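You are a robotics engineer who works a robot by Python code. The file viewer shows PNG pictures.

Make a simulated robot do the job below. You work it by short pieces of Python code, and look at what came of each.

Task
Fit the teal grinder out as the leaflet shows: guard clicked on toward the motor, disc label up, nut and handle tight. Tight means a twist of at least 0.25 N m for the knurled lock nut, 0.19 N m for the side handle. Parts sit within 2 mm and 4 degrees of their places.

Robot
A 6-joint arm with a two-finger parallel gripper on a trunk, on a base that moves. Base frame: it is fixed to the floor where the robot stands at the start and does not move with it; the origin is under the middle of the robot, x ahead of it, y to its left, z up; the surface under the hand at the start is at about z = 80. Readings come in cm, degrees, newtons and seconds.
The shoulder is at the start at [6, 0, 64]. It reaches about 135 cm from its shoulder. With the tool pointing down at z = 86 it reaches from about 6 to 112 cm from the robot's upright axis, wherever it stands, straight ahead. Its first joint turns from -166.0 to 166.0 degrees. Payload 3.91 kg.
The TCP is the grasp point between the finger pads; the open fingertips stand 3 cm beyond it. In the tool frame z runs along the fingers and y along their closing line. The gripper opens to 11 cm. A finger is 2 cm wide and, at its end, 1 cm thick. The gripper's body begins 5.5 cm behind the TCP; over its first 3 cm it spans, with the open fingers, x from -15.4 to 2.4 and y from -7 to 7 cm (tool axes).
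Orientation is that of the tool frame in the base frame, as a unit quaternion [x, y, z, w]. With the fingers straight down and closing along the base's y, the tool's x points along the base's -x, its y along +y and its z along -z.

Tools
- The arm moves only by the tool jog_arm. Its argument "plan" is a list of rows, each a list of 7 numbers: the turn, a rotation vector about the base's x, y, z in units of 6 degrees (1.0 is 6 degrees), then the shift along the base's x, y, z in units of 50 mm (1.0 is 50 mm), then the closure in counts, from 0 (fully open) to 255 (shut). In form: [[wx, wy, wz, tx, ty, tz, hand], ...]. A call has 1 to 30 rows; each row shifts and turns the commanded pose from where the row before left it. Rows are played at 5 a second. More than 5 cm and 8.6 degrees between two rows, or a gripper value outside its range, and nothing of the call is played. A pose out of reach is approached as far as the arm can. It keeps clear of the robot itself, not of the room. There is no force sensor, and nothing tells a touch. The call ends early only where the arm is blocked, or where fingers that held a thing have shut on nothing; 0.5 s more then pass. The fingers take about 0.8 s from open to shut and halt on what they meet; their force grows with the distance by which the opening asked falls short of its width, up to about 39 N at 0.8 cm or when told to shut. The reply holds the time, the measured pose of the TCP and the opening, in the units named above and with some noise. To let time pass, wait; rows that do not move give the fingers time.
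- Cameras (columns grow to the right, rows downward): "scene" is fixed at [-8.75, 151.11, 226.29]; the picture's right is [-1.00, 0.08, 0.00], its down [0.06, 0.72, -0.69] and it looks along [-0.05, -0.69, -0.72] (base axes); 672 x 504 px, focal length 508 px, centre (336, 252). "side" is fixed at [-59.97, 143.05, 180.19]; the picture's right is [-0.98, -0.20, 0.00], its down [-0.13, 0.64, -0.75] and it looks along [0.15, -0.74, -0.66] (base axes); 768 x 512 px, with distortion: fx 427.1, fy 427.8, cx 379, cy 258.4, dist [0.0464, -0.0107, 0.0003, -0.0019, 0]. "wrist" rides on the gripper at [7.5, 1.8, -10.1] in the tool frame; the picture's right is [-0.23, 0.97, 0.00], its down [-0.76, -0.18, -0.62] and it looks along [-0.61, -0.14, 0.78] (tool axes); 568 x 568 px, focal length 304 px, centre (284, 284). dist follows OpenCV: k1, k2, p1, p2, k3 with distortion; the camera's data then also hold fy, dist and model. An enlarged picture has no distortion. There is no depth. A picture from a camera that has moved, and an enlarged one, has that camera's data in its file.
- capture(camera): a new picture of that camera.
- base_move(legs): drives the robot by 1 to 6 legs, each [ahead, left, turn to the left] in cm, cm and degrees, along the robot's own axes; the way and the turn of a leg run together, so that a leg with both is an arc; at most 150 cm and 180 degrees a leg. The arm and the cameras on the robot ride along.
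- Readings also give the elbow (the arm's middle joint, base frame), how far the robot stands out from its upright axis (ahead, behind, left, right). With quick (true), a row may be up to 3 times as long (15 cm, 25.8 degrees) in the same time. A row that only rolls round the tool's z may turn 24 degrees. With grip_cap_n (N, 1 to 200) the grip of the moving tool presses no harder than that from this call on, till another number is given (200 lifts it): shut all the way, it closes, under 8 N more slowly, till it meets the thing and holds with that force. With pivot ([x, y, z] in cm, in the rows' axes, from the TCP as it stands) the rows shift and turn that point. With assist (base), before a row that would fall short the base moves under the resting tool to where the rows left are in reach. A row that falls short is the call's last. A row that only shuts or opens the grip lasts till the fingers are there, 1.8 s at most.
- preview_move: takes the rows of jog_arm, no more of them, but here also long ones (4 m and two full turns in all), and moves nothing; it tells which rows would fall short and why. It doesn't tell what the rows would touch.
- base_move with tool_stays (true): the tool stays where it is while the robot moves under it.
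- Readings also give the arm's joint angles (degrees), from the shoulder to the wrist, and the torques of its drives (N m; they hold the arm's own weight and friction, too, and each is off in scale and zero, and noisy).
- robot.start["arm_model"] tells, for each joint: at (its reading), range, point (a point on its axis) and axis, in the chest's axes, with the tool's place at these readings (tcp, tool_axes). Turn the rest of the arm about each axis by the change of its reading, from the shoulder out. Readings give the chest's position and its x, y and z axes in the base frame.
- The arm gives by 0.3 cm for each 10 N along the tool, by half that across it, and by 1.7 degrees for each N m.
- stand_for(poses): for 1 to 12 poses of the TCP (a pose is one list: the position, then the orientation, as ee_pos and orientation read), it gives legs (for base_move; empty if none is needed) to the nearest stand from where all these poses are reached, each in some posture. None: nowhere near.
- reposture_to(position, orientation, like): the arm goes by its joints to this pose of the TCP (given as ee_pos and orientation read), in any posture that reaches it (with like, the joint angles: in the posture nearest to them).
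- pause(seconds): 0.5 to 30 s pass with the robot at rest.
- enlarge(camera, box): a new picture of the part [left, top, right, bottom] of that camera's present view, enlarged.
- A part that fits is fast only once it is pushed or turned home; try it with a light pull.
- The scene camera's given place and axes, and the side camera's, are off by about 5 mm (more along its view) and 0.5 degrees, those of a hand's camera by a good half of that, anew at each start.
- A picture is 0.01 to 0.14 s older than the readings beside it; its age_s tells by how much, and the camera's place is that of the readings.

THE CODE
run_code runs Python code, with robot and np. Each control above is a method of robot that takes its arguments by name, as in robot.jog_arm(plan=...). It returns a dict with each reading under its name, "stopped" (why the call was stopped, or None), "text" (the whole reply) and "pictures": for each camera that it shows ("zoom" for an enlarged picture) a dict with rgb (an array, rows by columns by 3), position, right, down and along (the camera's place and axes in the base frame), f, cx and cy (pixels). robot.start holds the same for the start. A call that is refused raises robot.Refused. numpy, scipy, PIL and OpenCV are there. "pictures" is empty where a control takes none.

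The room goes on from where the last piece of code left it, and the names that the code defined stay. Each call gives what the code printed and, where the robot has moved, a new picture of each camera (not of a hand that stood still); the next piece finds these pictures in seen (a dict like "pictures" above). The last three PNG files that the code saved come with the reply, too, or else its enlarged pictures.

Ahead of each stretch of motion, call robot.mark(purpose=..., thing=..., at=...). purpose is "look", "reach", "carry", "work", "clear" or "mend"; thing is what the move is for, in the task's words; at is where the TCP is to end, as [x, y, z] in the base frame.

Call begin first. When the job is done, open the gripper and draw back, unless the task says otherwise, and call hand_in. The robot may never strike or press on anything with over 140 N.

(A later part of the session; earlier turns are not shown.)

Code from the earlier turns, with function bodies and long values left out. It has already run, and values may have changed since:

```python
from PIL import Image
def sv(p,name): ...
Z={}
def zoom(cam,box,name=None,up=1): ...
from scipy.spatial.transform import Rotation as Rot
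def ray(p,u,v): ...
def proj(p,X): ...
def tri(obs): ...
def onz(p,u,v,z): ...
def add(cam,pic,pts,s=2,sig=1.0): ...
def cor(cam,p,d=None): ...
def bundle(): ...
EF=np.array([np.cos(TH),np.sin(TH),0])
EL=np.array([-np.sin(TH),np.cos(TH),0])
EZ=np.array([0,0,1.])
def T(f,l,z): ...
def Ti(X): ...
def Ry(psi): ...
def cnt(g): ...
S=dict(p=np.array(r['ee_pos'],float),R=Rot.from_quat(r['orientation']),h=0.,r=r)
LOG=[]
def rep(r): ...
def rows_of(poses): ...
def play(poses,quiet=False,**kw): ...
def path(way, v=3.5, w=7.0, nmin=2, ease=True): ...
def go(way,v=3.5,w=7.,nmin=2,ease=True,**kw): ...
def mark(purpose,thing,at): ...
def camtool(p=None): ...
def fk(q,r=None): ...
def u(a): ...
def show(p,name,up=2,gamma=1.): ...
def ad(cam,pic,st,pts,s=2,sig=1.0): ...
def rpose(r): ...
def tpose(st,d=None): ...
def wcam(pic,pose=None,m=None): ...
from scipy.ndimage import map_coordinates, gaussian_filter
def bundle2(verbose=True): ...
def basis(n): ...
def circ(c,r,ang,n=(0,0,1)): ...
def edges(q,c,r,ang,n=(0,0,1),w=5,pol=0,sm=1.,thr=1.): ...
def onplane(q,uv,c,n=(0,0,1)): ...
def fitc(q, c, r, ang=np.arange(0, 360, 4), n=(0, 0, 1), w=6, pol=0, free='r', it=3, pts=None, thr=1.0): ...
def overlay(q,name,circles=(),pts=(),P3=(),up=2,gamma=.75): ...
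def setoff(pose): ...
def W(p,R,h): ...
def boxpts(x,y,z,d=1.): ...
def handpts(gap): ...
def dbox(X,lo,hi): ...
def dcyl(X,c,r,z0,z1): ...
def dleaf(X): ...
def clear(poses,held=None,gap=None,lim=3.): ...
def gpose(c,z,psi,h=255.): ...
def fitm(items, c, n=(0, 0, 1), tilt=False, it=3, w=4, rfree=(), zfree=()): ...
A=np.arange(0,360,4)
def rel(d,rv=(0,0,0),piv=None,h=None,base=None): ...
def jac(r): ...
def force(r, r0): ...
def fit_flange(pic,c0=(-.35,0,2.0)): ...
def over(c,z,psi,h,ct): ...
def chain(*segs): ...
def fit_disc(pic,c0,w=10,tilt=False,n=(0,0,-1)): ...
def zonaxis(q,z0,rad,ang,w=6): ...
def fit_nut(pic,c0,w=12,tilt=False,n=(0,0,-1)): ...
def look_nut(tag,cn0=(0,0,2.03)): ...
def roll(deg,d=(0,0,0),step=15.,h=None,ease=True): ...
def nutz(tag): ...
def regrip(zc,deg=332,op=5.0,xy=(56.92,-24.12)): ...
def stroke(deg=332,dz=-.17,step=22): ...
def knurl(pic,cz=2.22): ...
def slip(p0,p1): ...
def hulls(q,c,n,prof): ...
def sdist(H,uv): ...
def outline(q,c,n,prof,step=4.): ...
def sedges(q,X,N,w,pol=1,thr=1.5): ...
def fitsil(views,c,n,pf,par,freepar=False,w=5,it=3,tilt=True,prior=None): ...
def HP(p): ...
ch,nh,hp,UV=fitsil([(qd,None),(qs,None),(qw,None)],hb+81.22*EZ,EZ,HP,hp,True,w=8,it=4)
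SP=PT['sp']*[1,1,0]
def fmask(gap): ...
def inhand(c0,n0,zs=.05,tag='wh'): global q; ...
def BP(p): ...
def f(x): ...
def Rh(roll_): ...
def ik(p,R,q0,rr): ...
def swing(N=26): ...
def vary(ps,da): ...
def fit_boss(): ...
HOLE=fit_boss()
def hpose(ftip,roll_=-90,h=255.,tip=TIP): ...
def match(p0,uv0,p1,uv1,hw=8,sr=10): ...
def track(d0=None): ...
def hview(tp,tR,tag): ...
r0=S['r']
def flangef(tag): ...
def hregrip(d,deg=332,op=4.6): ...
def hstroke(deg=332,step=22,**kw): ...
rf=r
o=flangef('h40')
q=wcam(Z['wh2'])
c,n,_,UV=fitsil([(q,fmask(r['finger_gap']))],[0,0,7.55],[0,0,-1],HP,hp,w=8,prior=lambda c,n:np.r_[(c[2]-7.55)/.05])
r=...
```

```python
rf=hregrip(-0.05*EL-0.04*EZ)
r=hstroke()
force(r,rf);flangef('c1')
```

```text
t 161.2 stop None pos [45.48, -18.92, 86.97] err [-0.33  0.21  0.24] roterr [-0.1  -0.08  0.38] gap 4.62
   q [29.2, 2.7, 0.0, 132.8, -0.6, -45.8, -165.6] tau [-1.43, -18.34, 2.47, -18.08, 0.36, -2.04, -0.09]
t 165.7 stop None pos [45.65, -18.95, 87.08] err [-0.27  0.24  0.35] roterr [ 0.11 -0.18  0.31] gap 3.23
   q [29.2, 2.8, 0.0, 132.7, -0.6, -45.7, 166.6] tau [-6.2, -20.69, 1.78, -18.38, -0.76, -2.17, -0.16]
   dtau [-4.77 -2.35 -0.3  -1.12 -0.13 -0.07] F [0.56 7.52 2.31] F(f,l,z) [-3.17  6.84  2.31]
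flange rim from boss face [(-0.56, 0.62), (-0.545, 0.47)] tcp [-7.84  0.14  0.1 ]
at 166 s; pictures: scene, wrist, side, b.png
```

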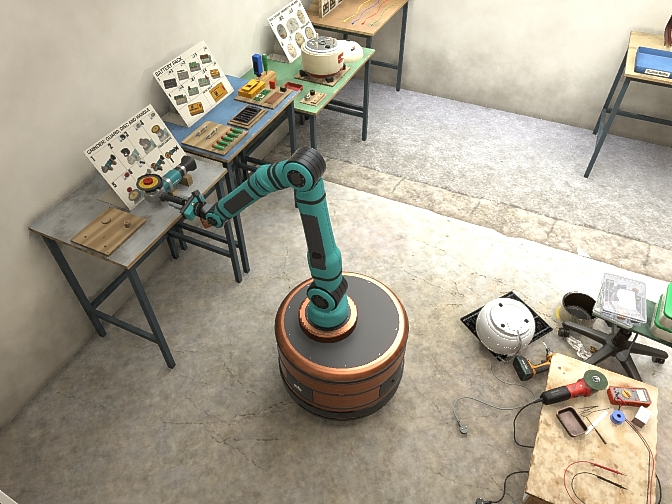

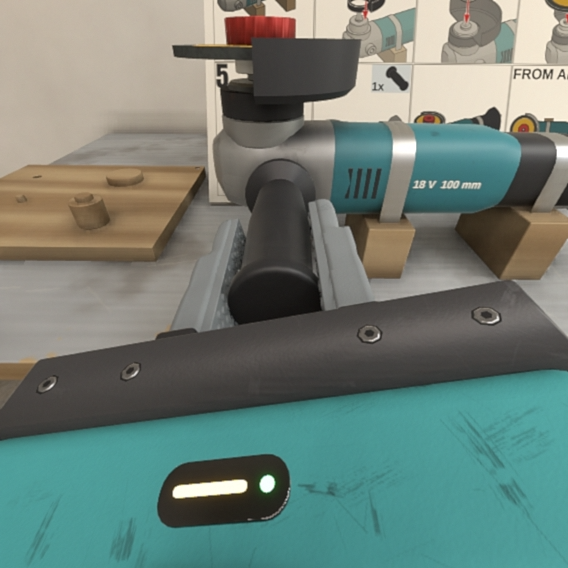

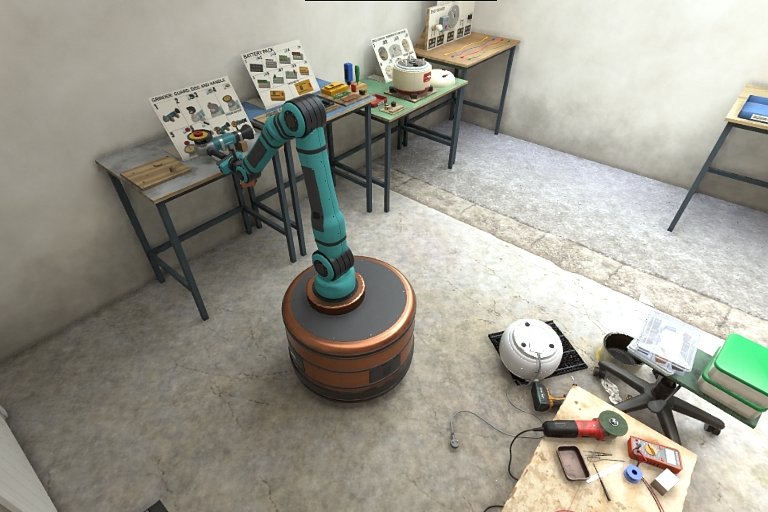

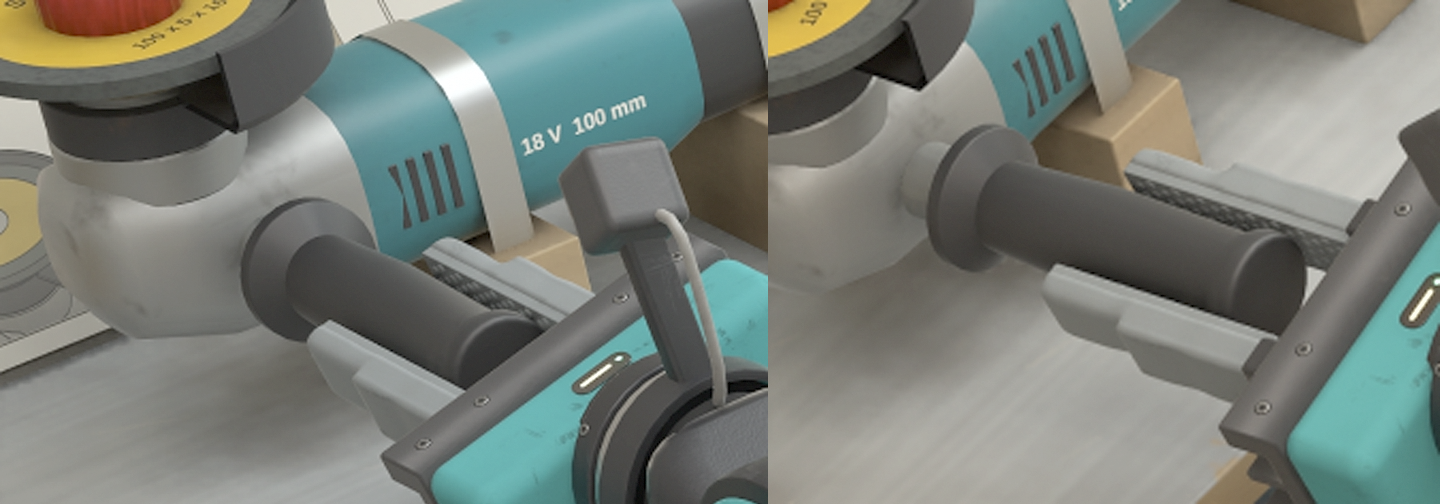

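```python
rf=hregrip(-0.05*EL)
r=hstroke()
force(r,rf);flangef('c2')
```

```text
t 169.9 stop None pos [45.67, -18.91, 87.05] err [-0.23  0.33  0.32] roterr [-0.22 -0.2   0.28] gap 4.63
   q [29.3, 2.9, 0.0, 132.7, -0.7, -46.0, -165.6] tau [-1.33, -19.19, 2.44, -17.43, 0.33, -1.8, -0.13]
t 174.4 stop None pos [45.71, -19.06, 86.97] err [-0.29  0.24  0.24] roterr [ 0.17 -0.35  0.44] gap 3.22
   q [29.3, 2.9, 0.0, 132.6, -0.8, -46.0, 166.8] tau [-6.09, -22.25, 2.32, -19.68, -0.51, -2.28, -0.32]
   dtau [-4.76 -3.06 -2.25 -0.84 -0.48 -0.19] F [2.6  6.36 4.1 ] F(f,l,z) [-0.82  6.82  4.1 ]
flange rim from boss face [(-0.44, 0.62), (-0.425, 0.47)] tcp [-7.73  0.07 -0.01]
at 174 s; pictures: scene, wrist, side, b.png
```

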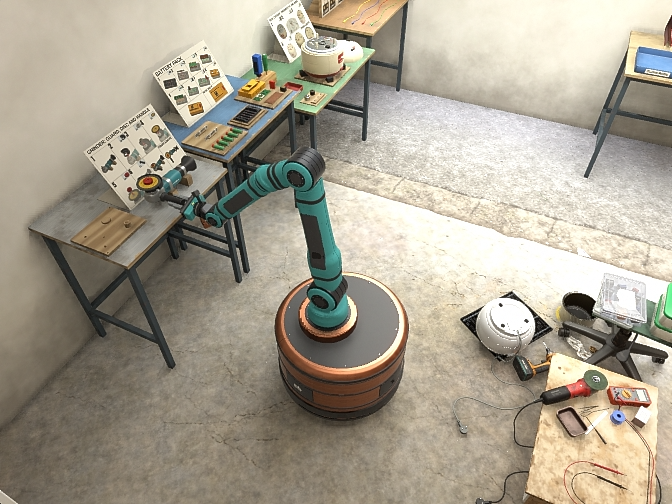

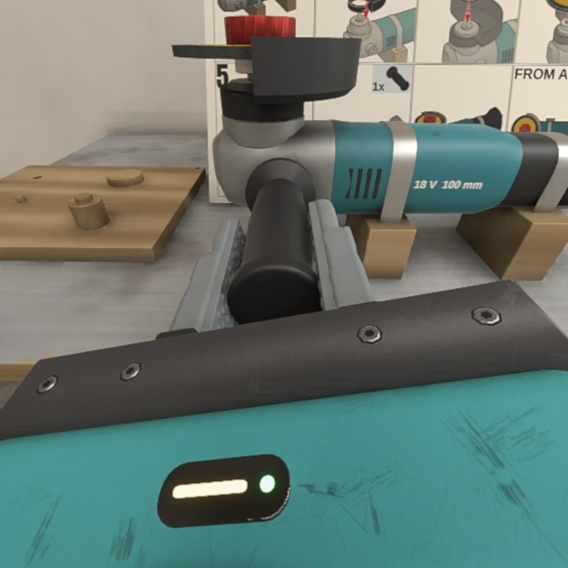

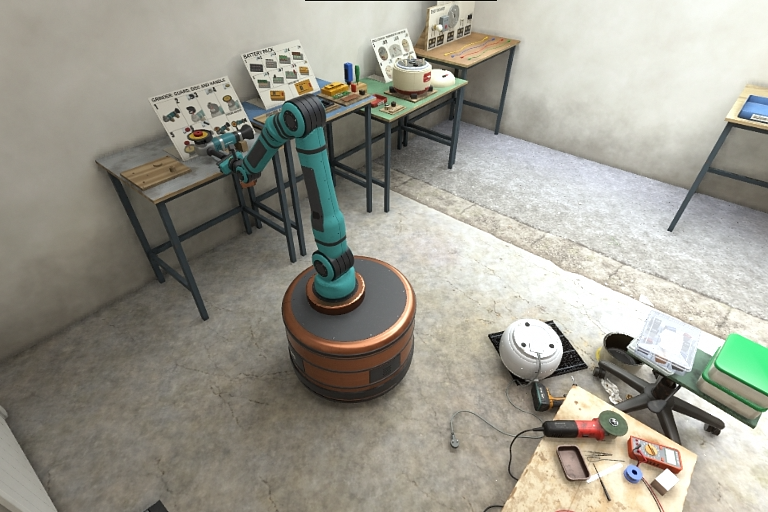

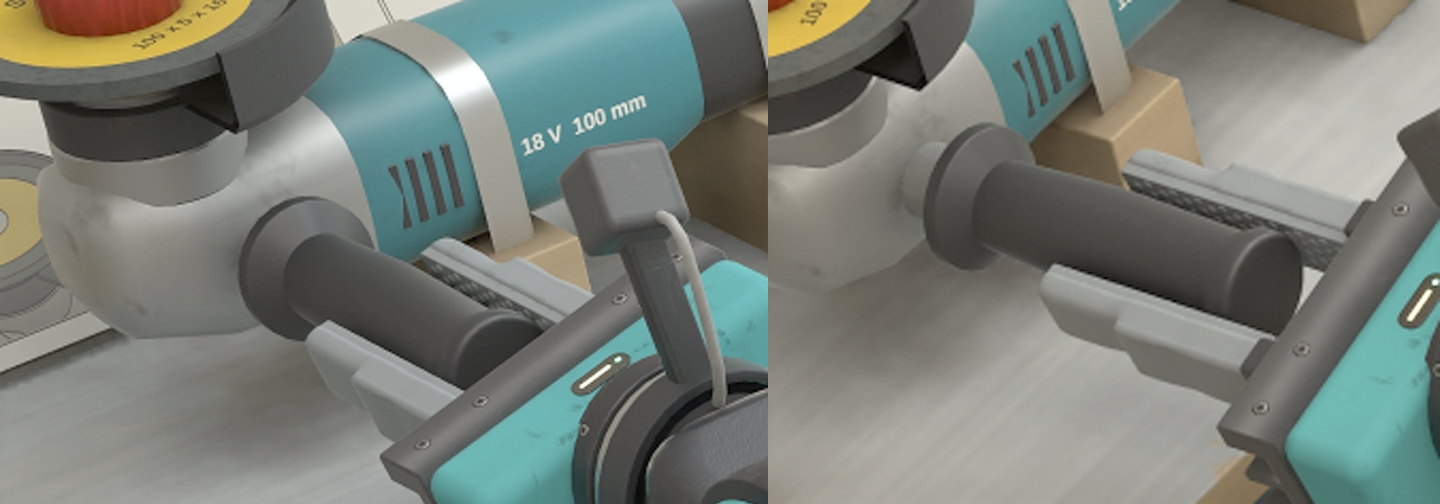

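```python
rf=hregrip(-0.03*EL-0.02*EZ)
r=hstroke()
force(r,rf);flangef('c3')
```

```text
t 178.7 stop None pos [45.73, -18.9, 86.99] err [-0.26  0.42  0.28] roterr [-0.18 -0.05  0.3 ] gap 4.6
   q [29.1, 2.9, 0.0, 132.6, -0.3, -45.8, -165.9] tau [-1.87, -19.9, 2.65, -18.53, 0.27, -1.81, -0.18]
t 183.2 stop None pos [45.78, -19.13, 86.96] err [-0.32  0.25  0.25] roterr [ 0.06 -0.03  0.06] gap 3.18
   q [29.2, 3.0, 0.0, 132.4, -0.2, -45.6, 166.1] tau [-6.54, -19.71, 2.13, -17.46, -0.82, -1.42, -0.15]
   dtau [-4.67  0.19  1.07 -1.09  0.39  0.03] F [ 1.86  6.61 -0.81] F(f,l,z) [-1.59  6.68 -0.81]
flange rim from boss face [(-0.325, 0.64), (-0.315, 0.48)] tcp [-7.64  0.04 -0.02]
at 183 s; pictures: scene, wrist, side, b.png
```

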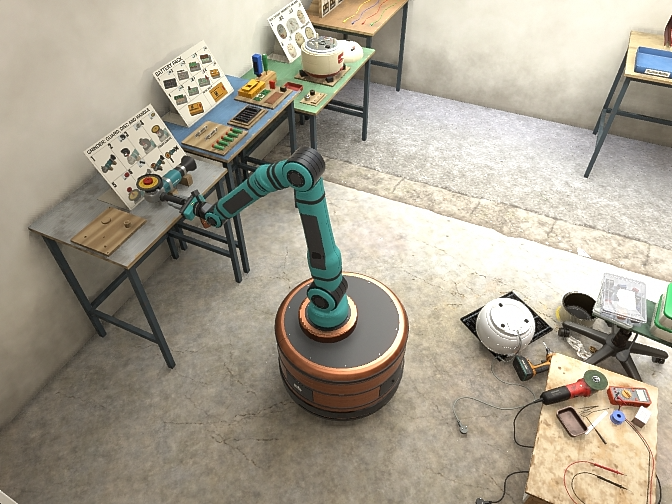

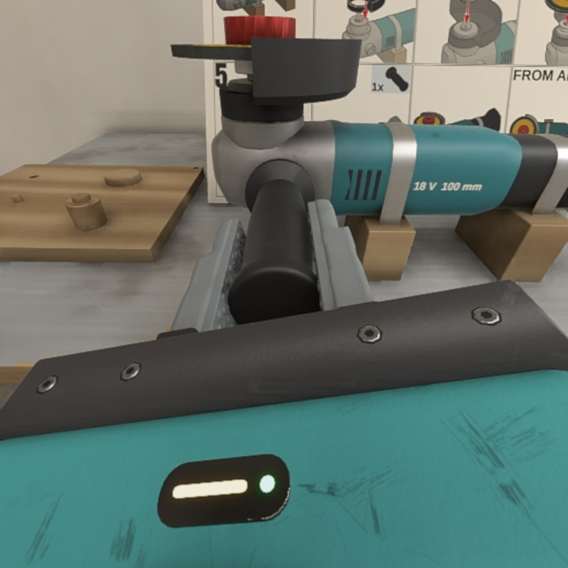

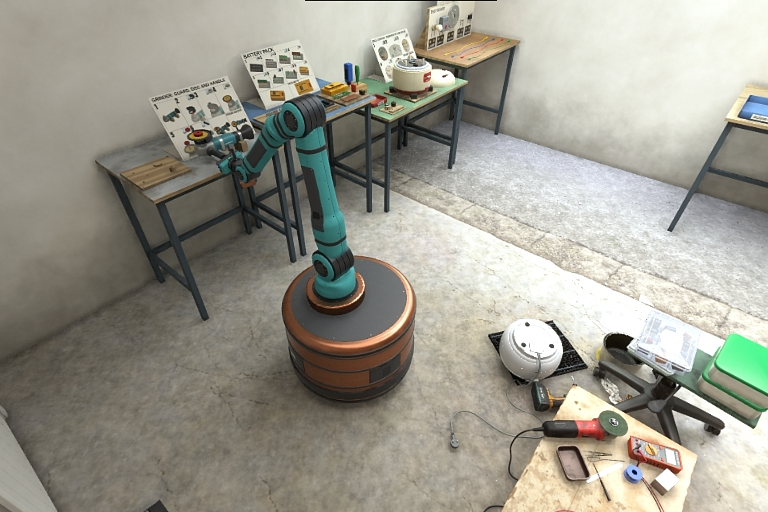

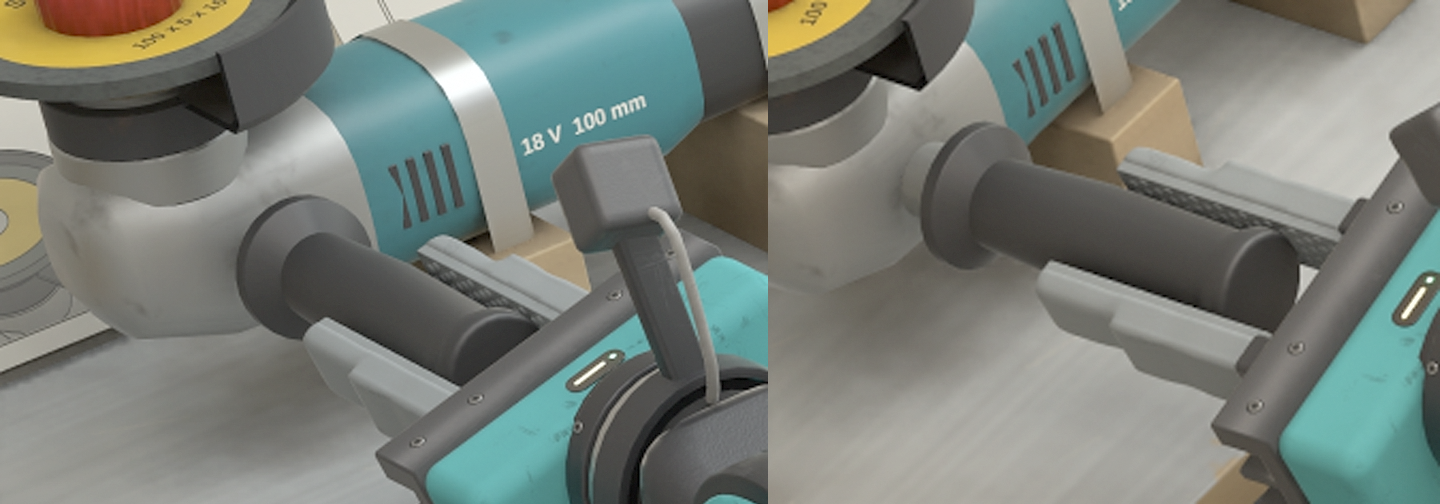

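```python
rf=hregrip(np.zeros(3))
r=hstroke(196)
if r['joint torques'][6]<-0.12:
    r=play(roll(136,EF*.13*136/360,step=20))
force(r,rf);flangef('c4')
```

```text
t 187.4 stop None pos [45.88, -19.01, 87.04] err [-0.22  0.37  0.33] roterr [-0.45 -0.13  0.19] gap 4.57
   q [29.1, 3.1, 0.0, 132.5, -0.2, -46.1, -166.1] tau [-2.14, -19.07, 1.69, -18.79, 0.2, -1.86, -0.19]
t 190.5 stop None pos [45.79, -19.23, 87.08] err [-0.37  0.19  0.37] roterr [-0.3   0.56 -0.2 ] gap 3.22
   q [29.0, 2.9, 0.0, 132.3, 0.5, -45.0, 29.2] tau [-10.26, -19.49, 1.34, -17.51, -1.1, -1.63, 0.02]
   dtau [-8.12 -0.42  1.28 -1.3   0.23  0.21] F [ 3.05 11.58 -0.37] F(f,l,z) [-2.96 11.6  -0.37]
flange rim from boss face [(-0.26, 0.64), (-0.25, 0.48)] tcp [-7.58 -0.04  0.1 ]
at 190 s; pictures: scene, wrist, side, b.png
```

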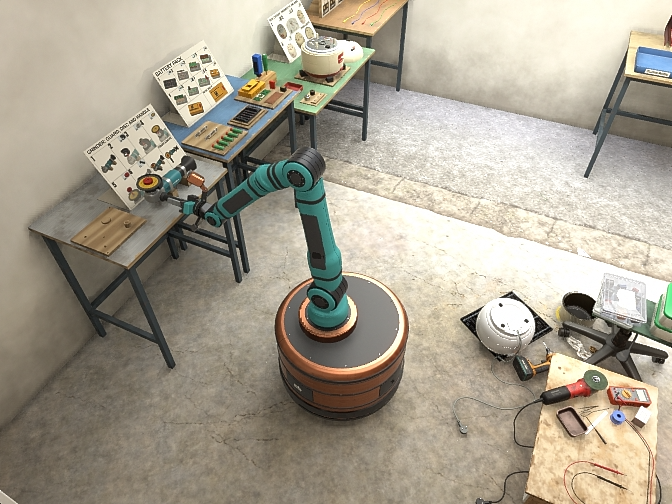

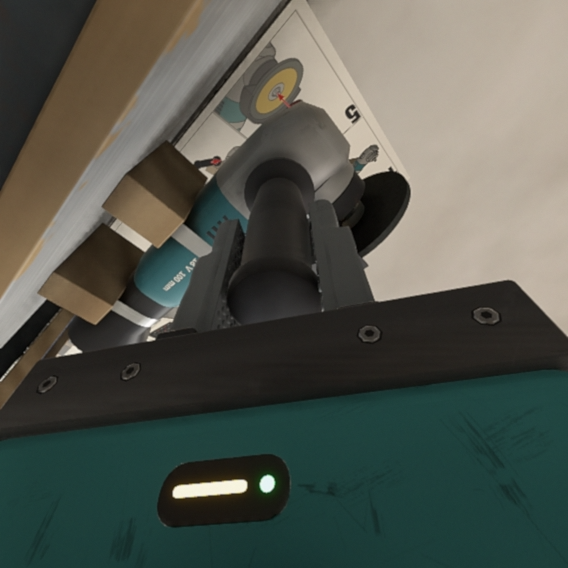

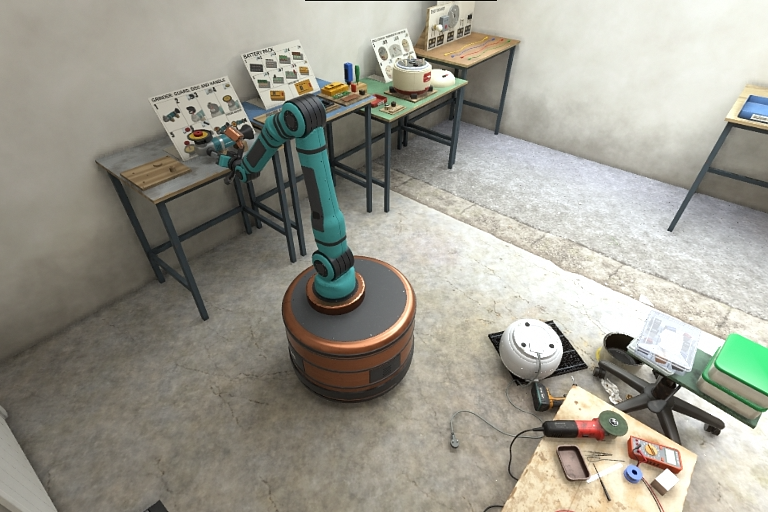

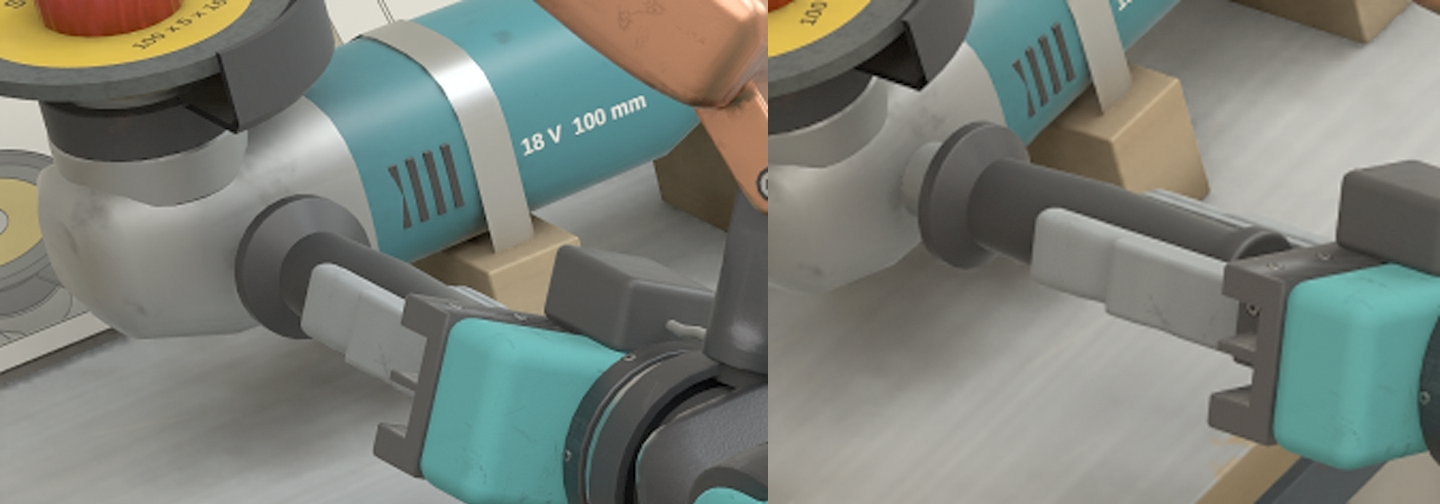

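```python
for p_,R_,h_,r_ in LOG[-40:]:
    q=r_['joint angles']
    if abs(q[3]-132)<8:
        e=np.degrees((Rot.from_quat(r_['orientation'])*R_.inv()).as_rotvec())
        print(r_['t'],'q7',q[6],'q5',q[4],'h',round(h_),'gap',r_['finger_gap'],'tau1',r_['joint torques'][0],'tau5',r_['joint torques'][4],'tau7',r_['joint torques'][6],'roll err',round(float(e@EF),2))
c=robot.capture(camera='wrist');print([k for k in c.keys()])
```

```text
138.1 q7 -89.0 q5 -1.4 h 255 gap 3.22 tau1 -0.93 tau5 0.39 tau7 0.01 roll err 0.01
141.0 q7 -90.0 q5 -0.3 h 255 gap 3.22 tau1 -1.54 tau5 0.41 tau7 -0.14 roll err -0.11
142.5 q7 -90.1 q5 -0.1 h 255 gap 3.22 tau1 -2.41 tau5 0.37 tau7 -0.03 roll err -0.28
143.3 q7 -90.1 q5 -0.1 h 255 gap 3.22 tau1 -1.66 tau5 0.37 tau7 -0.12 roll err -0.28
145.7 q7 29.4 q5 0.5 h 255 gap 3.22 tau1 -7.59 tau5 -1.0 tau7 -0.33 roll err -0.26
147.8 q7 165.9 q5 -0.4 h 255 gap 3.22 tau1 -4.48 tau5 -0.24 tau7 -0.23 roll err -0.48
148.5 q7 166.1 q5 -0.5 h 255 gap 3.22 tau1 -3.46 tau5 -0.19 tau7 -0.23 roll err -0.16
152.4 q7 -165.4 q5 -1.0 h 148 gap 4.63 tau1 -1.85 tau5 0.28 tau7 -0.2 roll err -0.09
156.9 q7 166.6 q5 -0.6 h 255 gap 3.18 tau1 -4.94 tau5 -0.31 tau7 -0.27 roll err -0.02
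161.2 q7 -165.6 q5 -0.6 h 148 gap 4.62 tau1 -1.43 tau5 0.36 tau7 -0.09 roll err -0.05
165.7 q7 166.6 q5 -0.6 h 255 gap 3.23 tau1 -6.2 tau5 -0.76 tau7 -0.16 roll err 0.18
169.9 q7 -165.6 q5 -0.7 h 148 gap 4.63 tau1 -1.33 tau5 0.33 tau7 -0.13 roll err -0.09
174.4 q7 166.8 q5 -0.8 h 255 gap 3.22 tau1 -6.09 tau5 -0.51 tau7 -0.32 roll err 0.32
178.7 q7 -165.9 q5 -0.3 h 148 gap 4.6 tau1 -1.87 tau5 0.27 tau7 -0.18 roll err -0.13
183.2 q7 166.1 q5 -0.2 h 255 gap 3.18 tau1 -6.54 tau5 -0.82 tau7 -0.15 roll err 0.07
187.4 q7 -166.1 q5 -0.2 h 148 gap 4.57 tau1 -2.14 tau5 0.2 tau7 -0.19 roll err -0.33
190.5 q7 29.2 q5 0.5 h 255 gap 3.22 tau1 -10.26 tau5 -1.1 tau7 0.02 roll err -0.53
['stopped', 'text', 'taken', 'pictures']
at 190 s; pictures: none, as the robot has not moved
```

```python
for i in range(2):
    r=play(roll(7,EF*.125*7/360,step=3.5,ease=False))
    e=np.degrees((Rot.from_quat(r['orientation'])*S['R'].inv()).as_rotvec());print('   roll err',round(float(e@EF),2))
    if r['joint torques'][6]>0.15: break
flangef('c5')
```

```text
t 191.3 stop None pos [45.79, -19.22, 87.07] err [-0.37  0.2   0.36] roterr [-0.33  0.86 -0.02] gap 3.22
   q [29.1, 2.9, 0.0, 132.3, 0.1, -44.7, 36.2] tau [-10.91, -19.56, 2.28, -18.1, -1.33, -1.62, 0.03]
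   roll err -0.71
t 192.2 stop None pos [45.79, -19.23, 87.07] err [-0.38  0.19  0.36] roterr [-0.58  0.86  0.05] gap 3.22
   q [29.1, 2.9, 0.0, 132.3, 0.0, -44.8, 43.0] tau [-12.09, -19.87, 2.42, -18.44, -1.16, -2.6, 0.21]
   roll err -0.92
flange rim from boss face [(-0.255, 0.63), (-0.245, 0.48)] tcp [-7.58 -0.04  0.09]
at 192 s; pictures: scene, wrist, side, b.png
```

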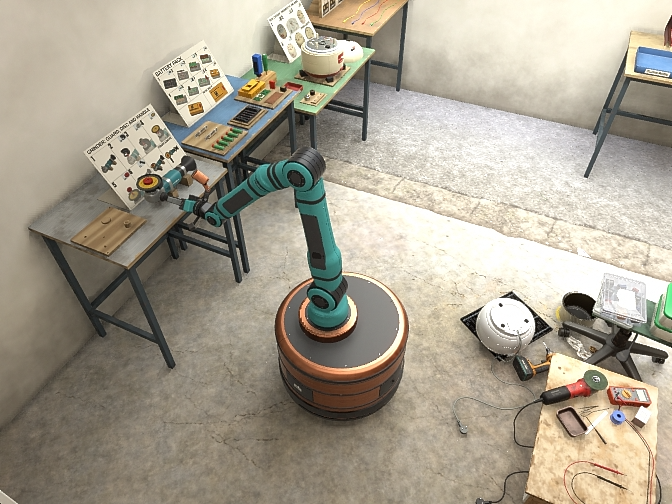

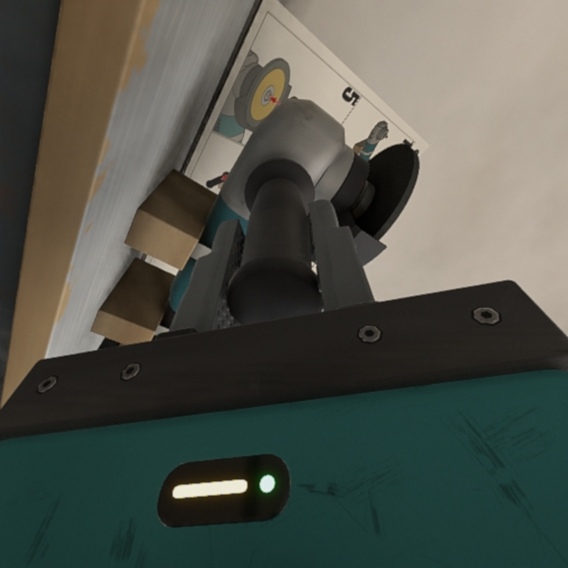

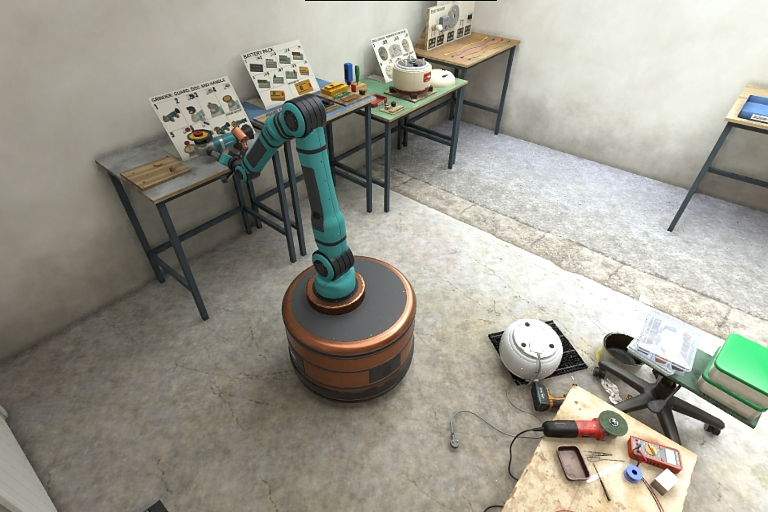

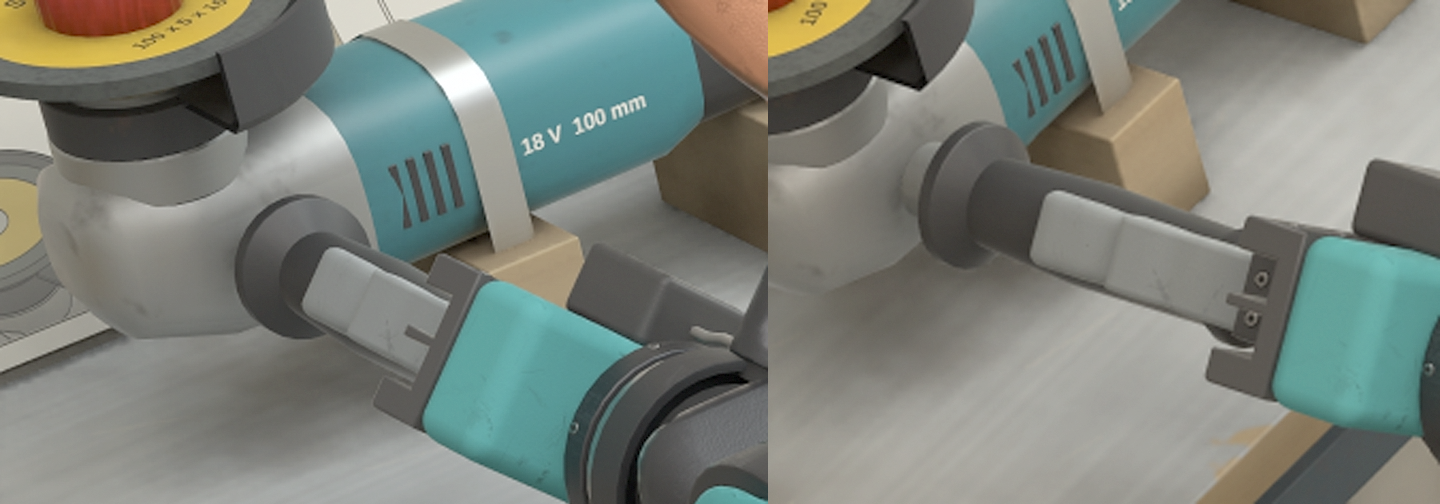

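```python
w1=rel(-8.5*EF,h=cnt(7));w2=rel(-14*EF+4*EZ,h=cnt(7));w3=rel(-17*EF+13*EZ,h=cnt(7))
pv=robot.preview_move(plan=rows_of(path([w1,w2,w3],3.,7.,2,True)));print(pv['text'])
mark('clear','side handle',w3[0])
r_t=S['r']
r=play([rel((0,0,0),h=cnt(7))])
e=np.degrees((Rot.from_quat(r['orientation'])*S['R'].inv()).as_rotvec());print('   roll err',round(float(e@EF),2))
flangef('c6')
```

```text
every row is in reach
t 192.9 stop None pos [45.81, -18.88, 87.03] err [-0.36  0.54  0.32] roterr [-0.05  0.46  0.04] gap 7.0
   q [28.9, 2.9, 0.0, 132.4, 0.3, -45.1, 43.7] tau [-1.43, -18.83, 1.69, -17.98, 0.21, -1.9, -0.21]
   roll err -0.26
flange rim from boss face [(-0.255, 0.63), (-0.245, 0.48)] tcp [-7.73  0.28  0.05]
at 193 s; pictures: scene, wrist, side, b.png
```

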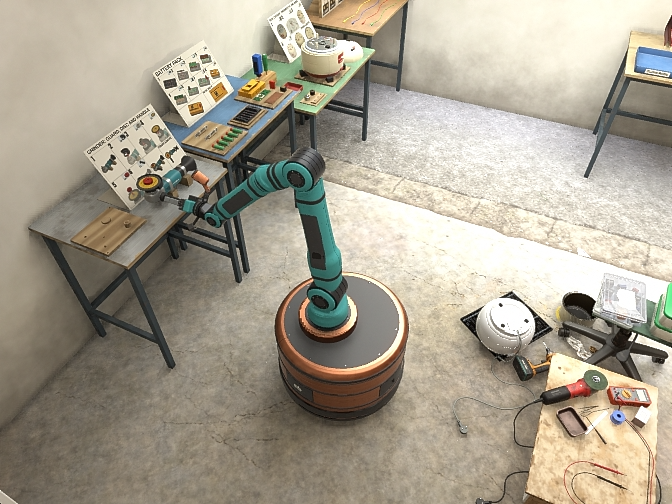

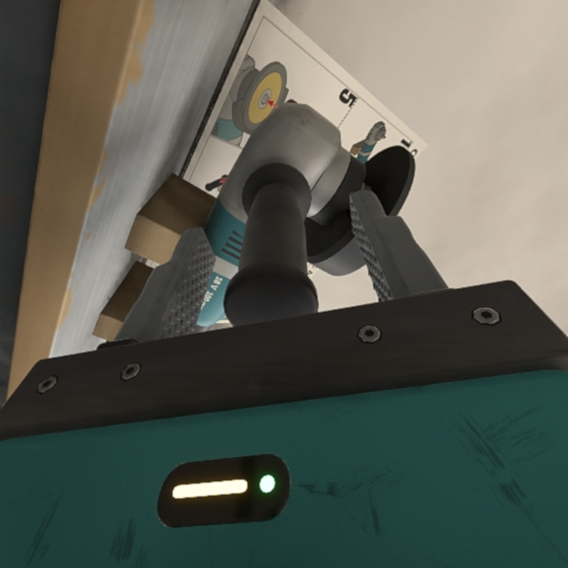

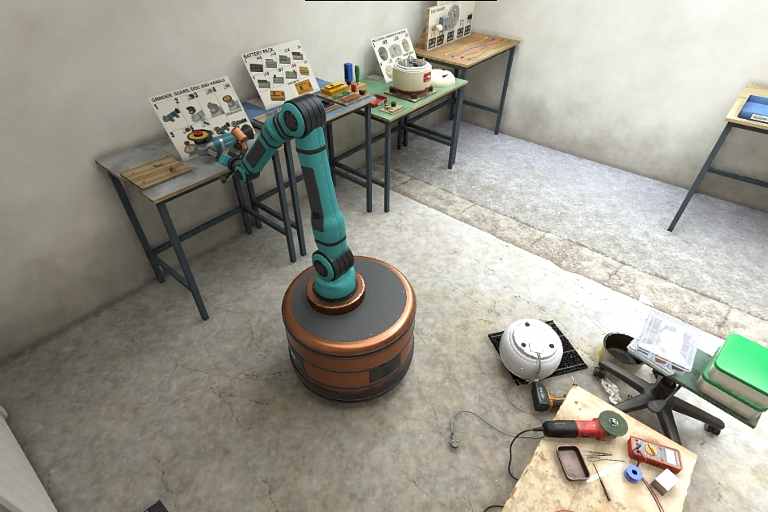

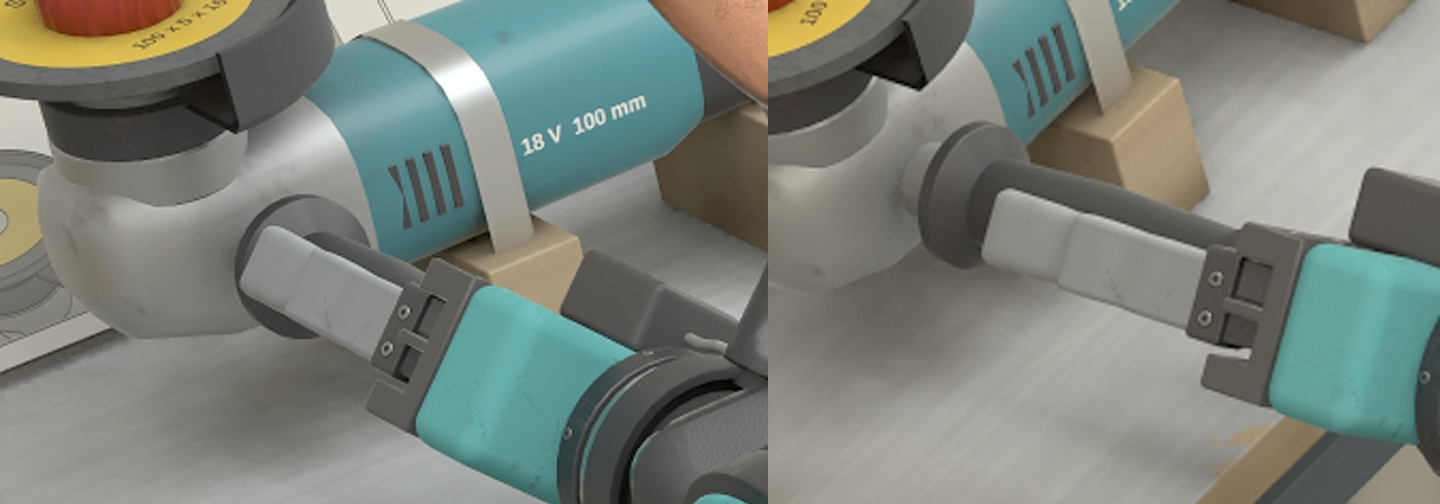

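```python
ims=[]
for cam in('side','scene'):
    a=Z['c5'+cam]['rgb'].astype(float).mean(2)[:504];b=Z['c6'+cam]['rgb'].astype(float).mean(2)[:504]
    ims.append(np.clip(128+3*gaussian_filter(b-a,.8),0,255).astype(np.uint8))
Image.fromarray(np.hstack(ims)).save('a.png')
```

```text
at 193 s; pictures: a.png
```

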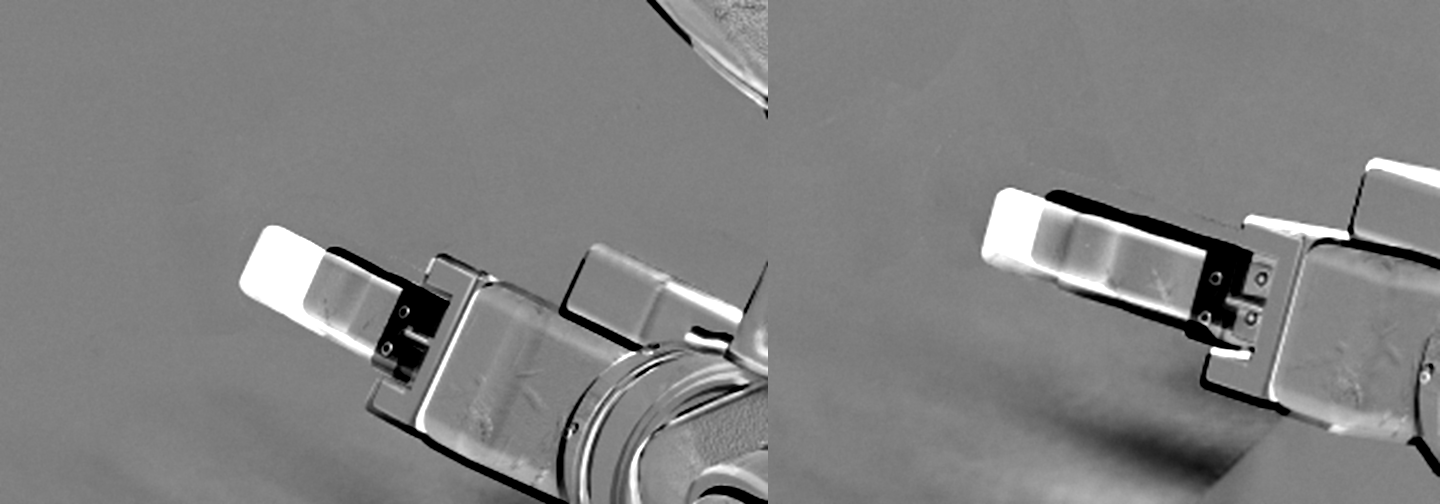

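```python
r=go([w1,w2,w3],v=3.)
a=zoom('side',[180,112,264,168]);show(a,'a.png',1,.8)
b=zoom('scene',[128,152,212,215]);show(b,'b.png',1,.8)
c=zoom('side',[145,72,265,162]);show(c,'c.png',1,.9)
```

```text
t 196.3 stop None pos [31.03, -10.67, 99.97] err [-0.28  0.49  0.26] roterr [-0.05  0.46  0.04] gap 7.0
   q [28.6, -22.7, 0.0, 139.2, 1.2, -26.2, 42.8] tau [-1.38, -2.7, 2.04, -21.25, 0.1, -1.79, -0.41]
at 196 s; pictures: scene, wrist, side, a.png, b.png, c.png
```

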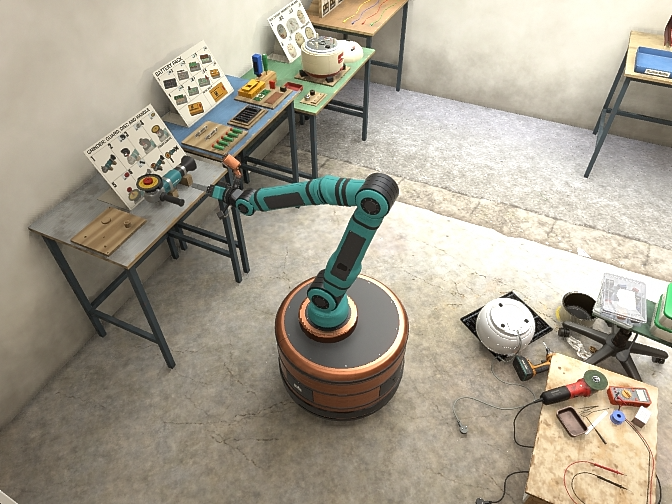

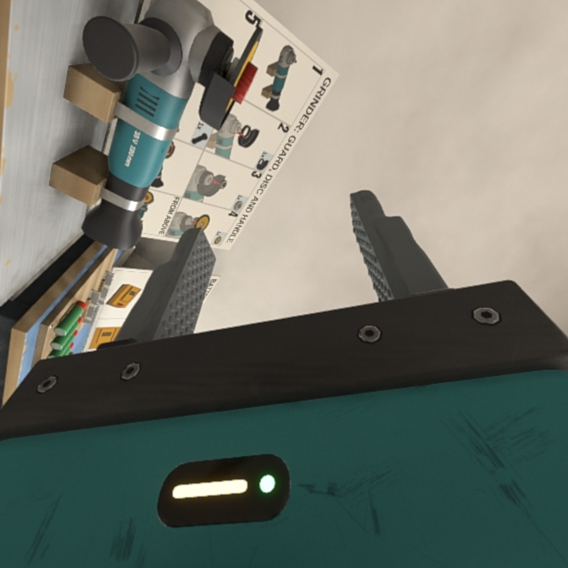

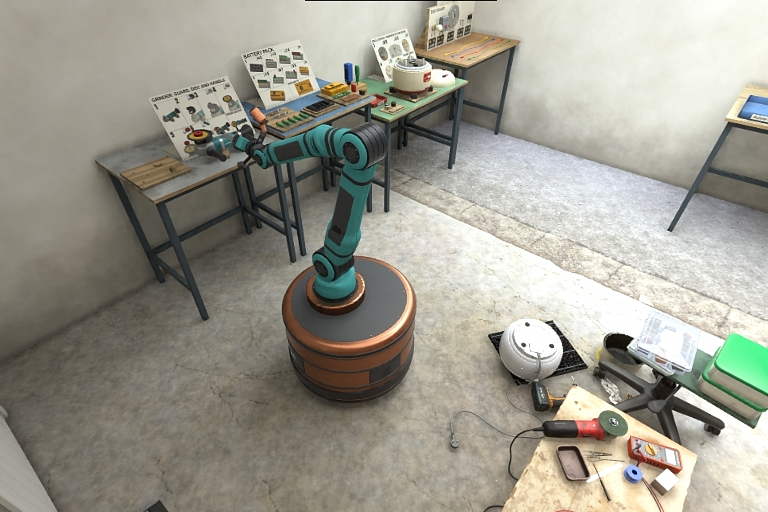

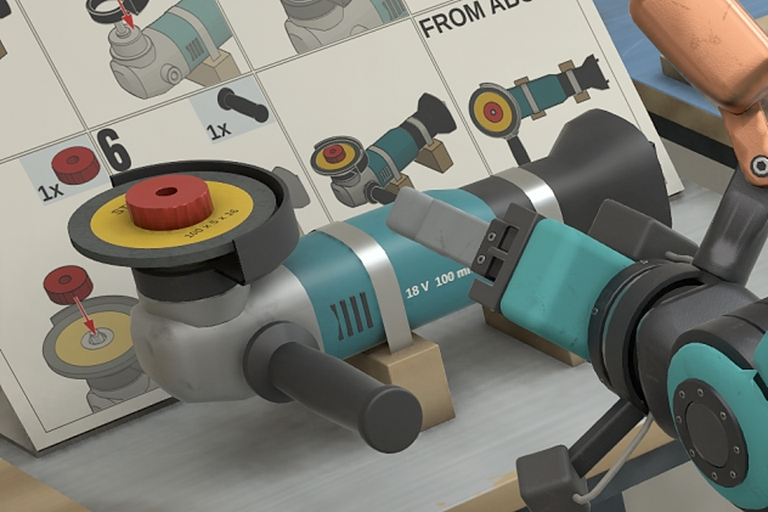

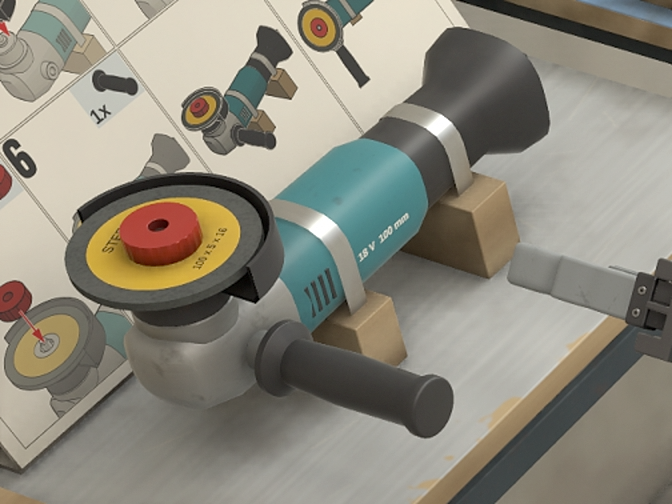

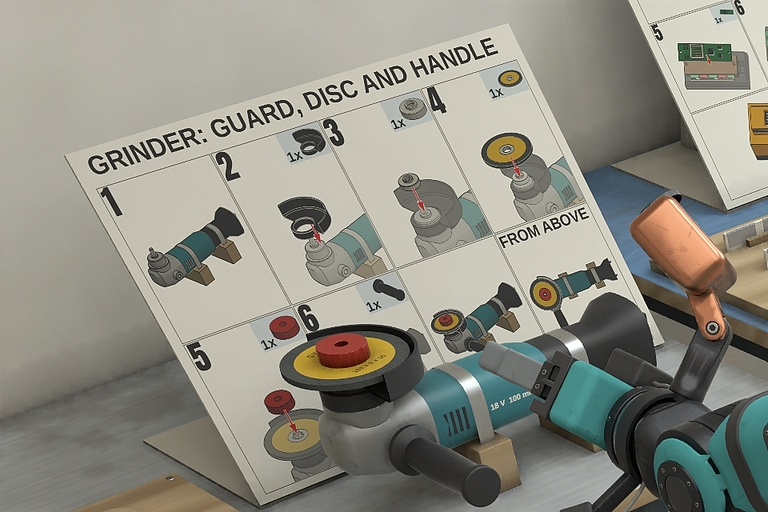

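```python
ims=[]
for cam in('side','scene'):
    a=robot.start['pictures'][cam]['rgb'].astype(float).mean(2)[:504];b=robot.capture(camera=cam)['pictures'][cam]['rgb'].astype(float).mean(2)[:504]
    b*=np.median(a)/np.median(b)
    ims.append(np.clip(128+2*gaussian_filter(b-a,.7),0,255).astype(np.uint8))
Image.fromarray(np.hstack(ims)).save('a.png')
c=zoom('wrist',[70,0,290,220]);show(c,'c.png',1,.65)
try: nutz('fin')
except Exception as ex: print(ex)
```

```text
nut top z [(95.13, 75.0), (95.12, 97.0)]
at 196 s; pictures: a.png, c.png, b.png
```

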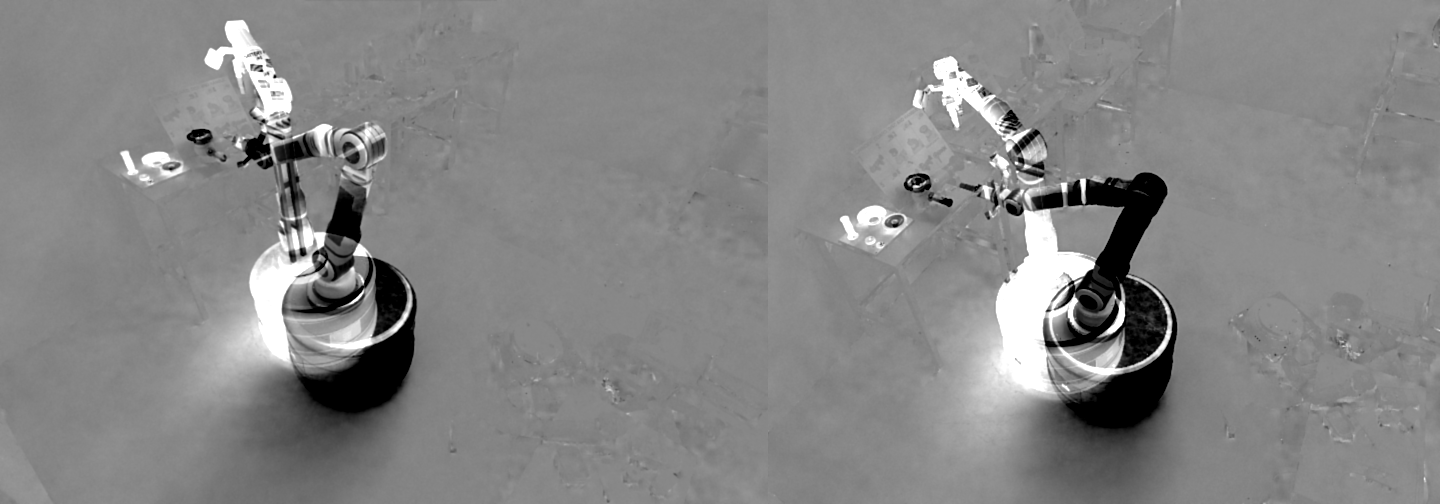

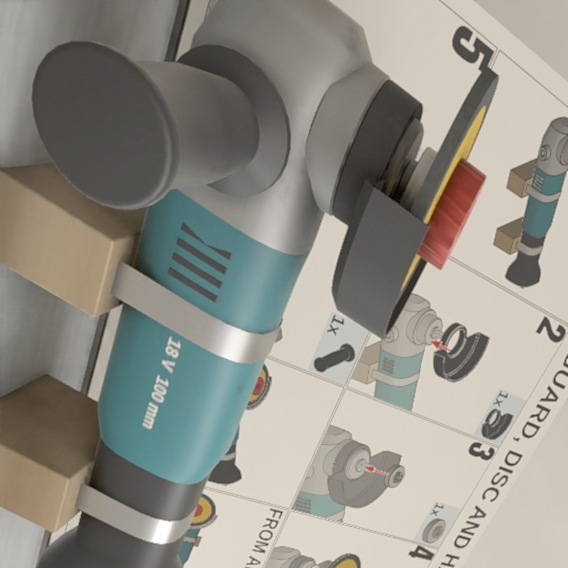

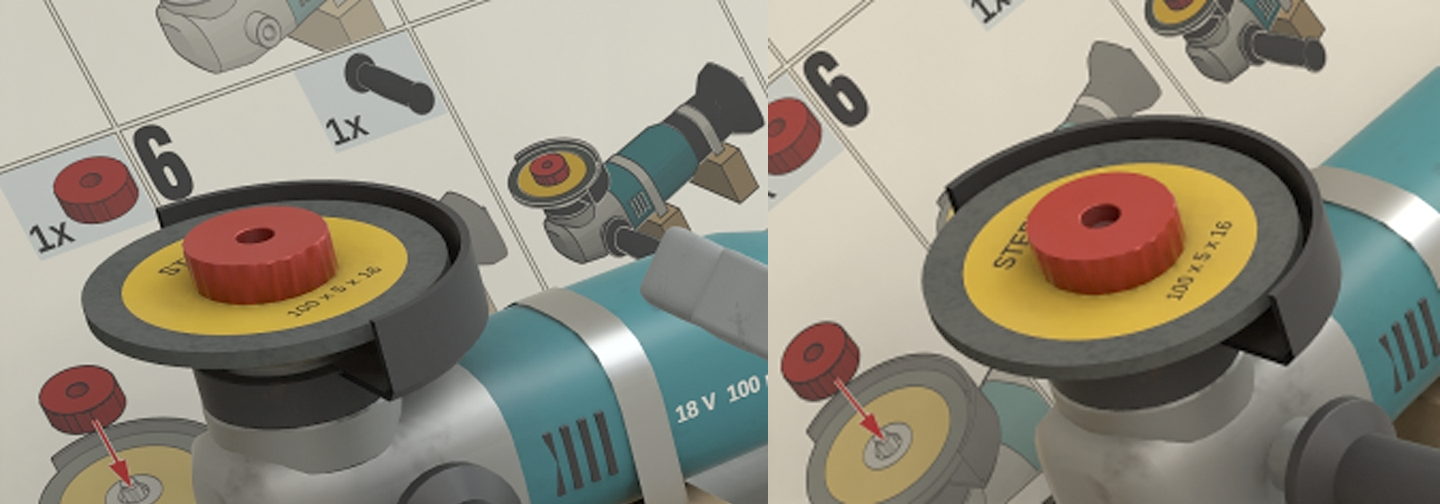

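```python
ks=[k for k in Z if k.endswith('side') and abs(Z[k]['cx']-Z['finside']['cx'])<1e-3 and abs(Z[k]['f']-Z['finside']['f'])<1e-3 and np.allclose(Z[k]['along'],Z['finside']['along'],atol=1e-4)]
print(ks)
print([k for k in Z][-90:])
```

```text
['n21side', 'n22side', 'n23side', 'n23bside', 'n24side', 'n25side', 'n26side', 'n27side', 'n28side', 'n30side', 'finside']
['w16c', 'w17', 'w17c', 'd17', 's17', 'd_h', 'w18', 'd18', 's18', 'w18h', 'w19', 'w20', 'd20', 's20', 'w21', 'd21', 'n21side', 'n21scene', 'w22', 'n22side', 'n22scene', 'n23side', 'n23scene', 'w23', 'n23bside', 'n23bscene', 'n24side', 'n24scene', 'n25side', 'n25scene', 'w25', 'n26side', 'n26scene', 'n27side', 'n27scene', 'w27', 'k0', 'n28side', 'n28scene', 'k1', 'w30', 'd30', 's30', 'n30side', 'n30scene', 'w30b', 'w31', 'wh', 'd32', 's32', 'w33', 'd33', 's33', 'd33z', 's33z', 'w33z', 'h34side', 'h34scene', 'h34wrist', 'h35side', 'h35scene', 'h35wrist', 'h36side', 'h36scene', 'h36wrist', 'h37side', 'h37scene', 'h38side', 'h38scene', 'h39side', 'h39scene', 'h40side', 'h40scene', 'wh2', 'h41side', 'h41scene', 'c1side', 'c1scene', 'c2side', 'c2scene', 'c3side', 'c3scene', 'c4side', 'c4scene', 'c5side', 'c5scene', 'c6side', 'c6scene', 'finside', 'finscene']
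at 196 s; pictures: none, as the robot has not moved
```

```python
def nz(tag):
    out=[]
    for cam in('side','scene'):
        p=Z[tag+cam];q=cor(cam,p);g=gaussian_filter(p['rgb'].astype(float)[...,0],1.);zs=np.arange(94.8,96.3,.01);sc=[]
        for z in zs:
            i=proj(q,circ(SP+z*EZ,.42,A))-.5;o=proj(q,circ(SP+z*EZ,.66,A))-.5
            sc.append(np.mean(map_coordinates(g,o.T[::-1],order=1)-map_coordinates(g,i.T[::-1],order=1)))
        out.append((round(float(zs[np.argmax(sc)]),2),round(float(max(sc)))))
    return out
for k in ks: print(k[:-4],nz(k[:-4]))
ims=[];old=[]
for cam in('side','scene'):
    a=Z['n30'+cam]['rgb'].astype(float).mean(2)[:504];b=Z['fin'+cam]['rgb'].astype(float).mean(2)[:504]
    ims.append(np.clip(128+3*gaussian_filter(b-a,.8),0,255).astype(np.uint8));old.append((255*(Z['n30'+cam]['rgb'][:504]/255.)**.75).astype(np.uint8))
Image.fromarray(np.hstack(ims)).save('a.png');Image.fromarray(np.hstack(old)).save('b.png')
```

```text
n21 [(95.74, 55), (95.73, 69)]
n22 [(95.67, 53), (95.66, 42)]
n23 [(95.6, 54), (95.59, 39)]
n23b [(95.6, 60), (95.59, 76)]
n24 [(95.46, 54), (95.45, 40)]
n25 [(95.32, 53), (95.31, 43)]
n26 [(95.22, 55), (95.22, 70)]
n27 [(95.19, 51), (95.17, 38)]
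n28 [(95.13, -4), (94.8, 3)]
n30 [(95.13, 77), (95.12, 97)]
fin [(95.13, 75), (95.12, 97)]
at 196 s; pictures: a.png, b.png
```

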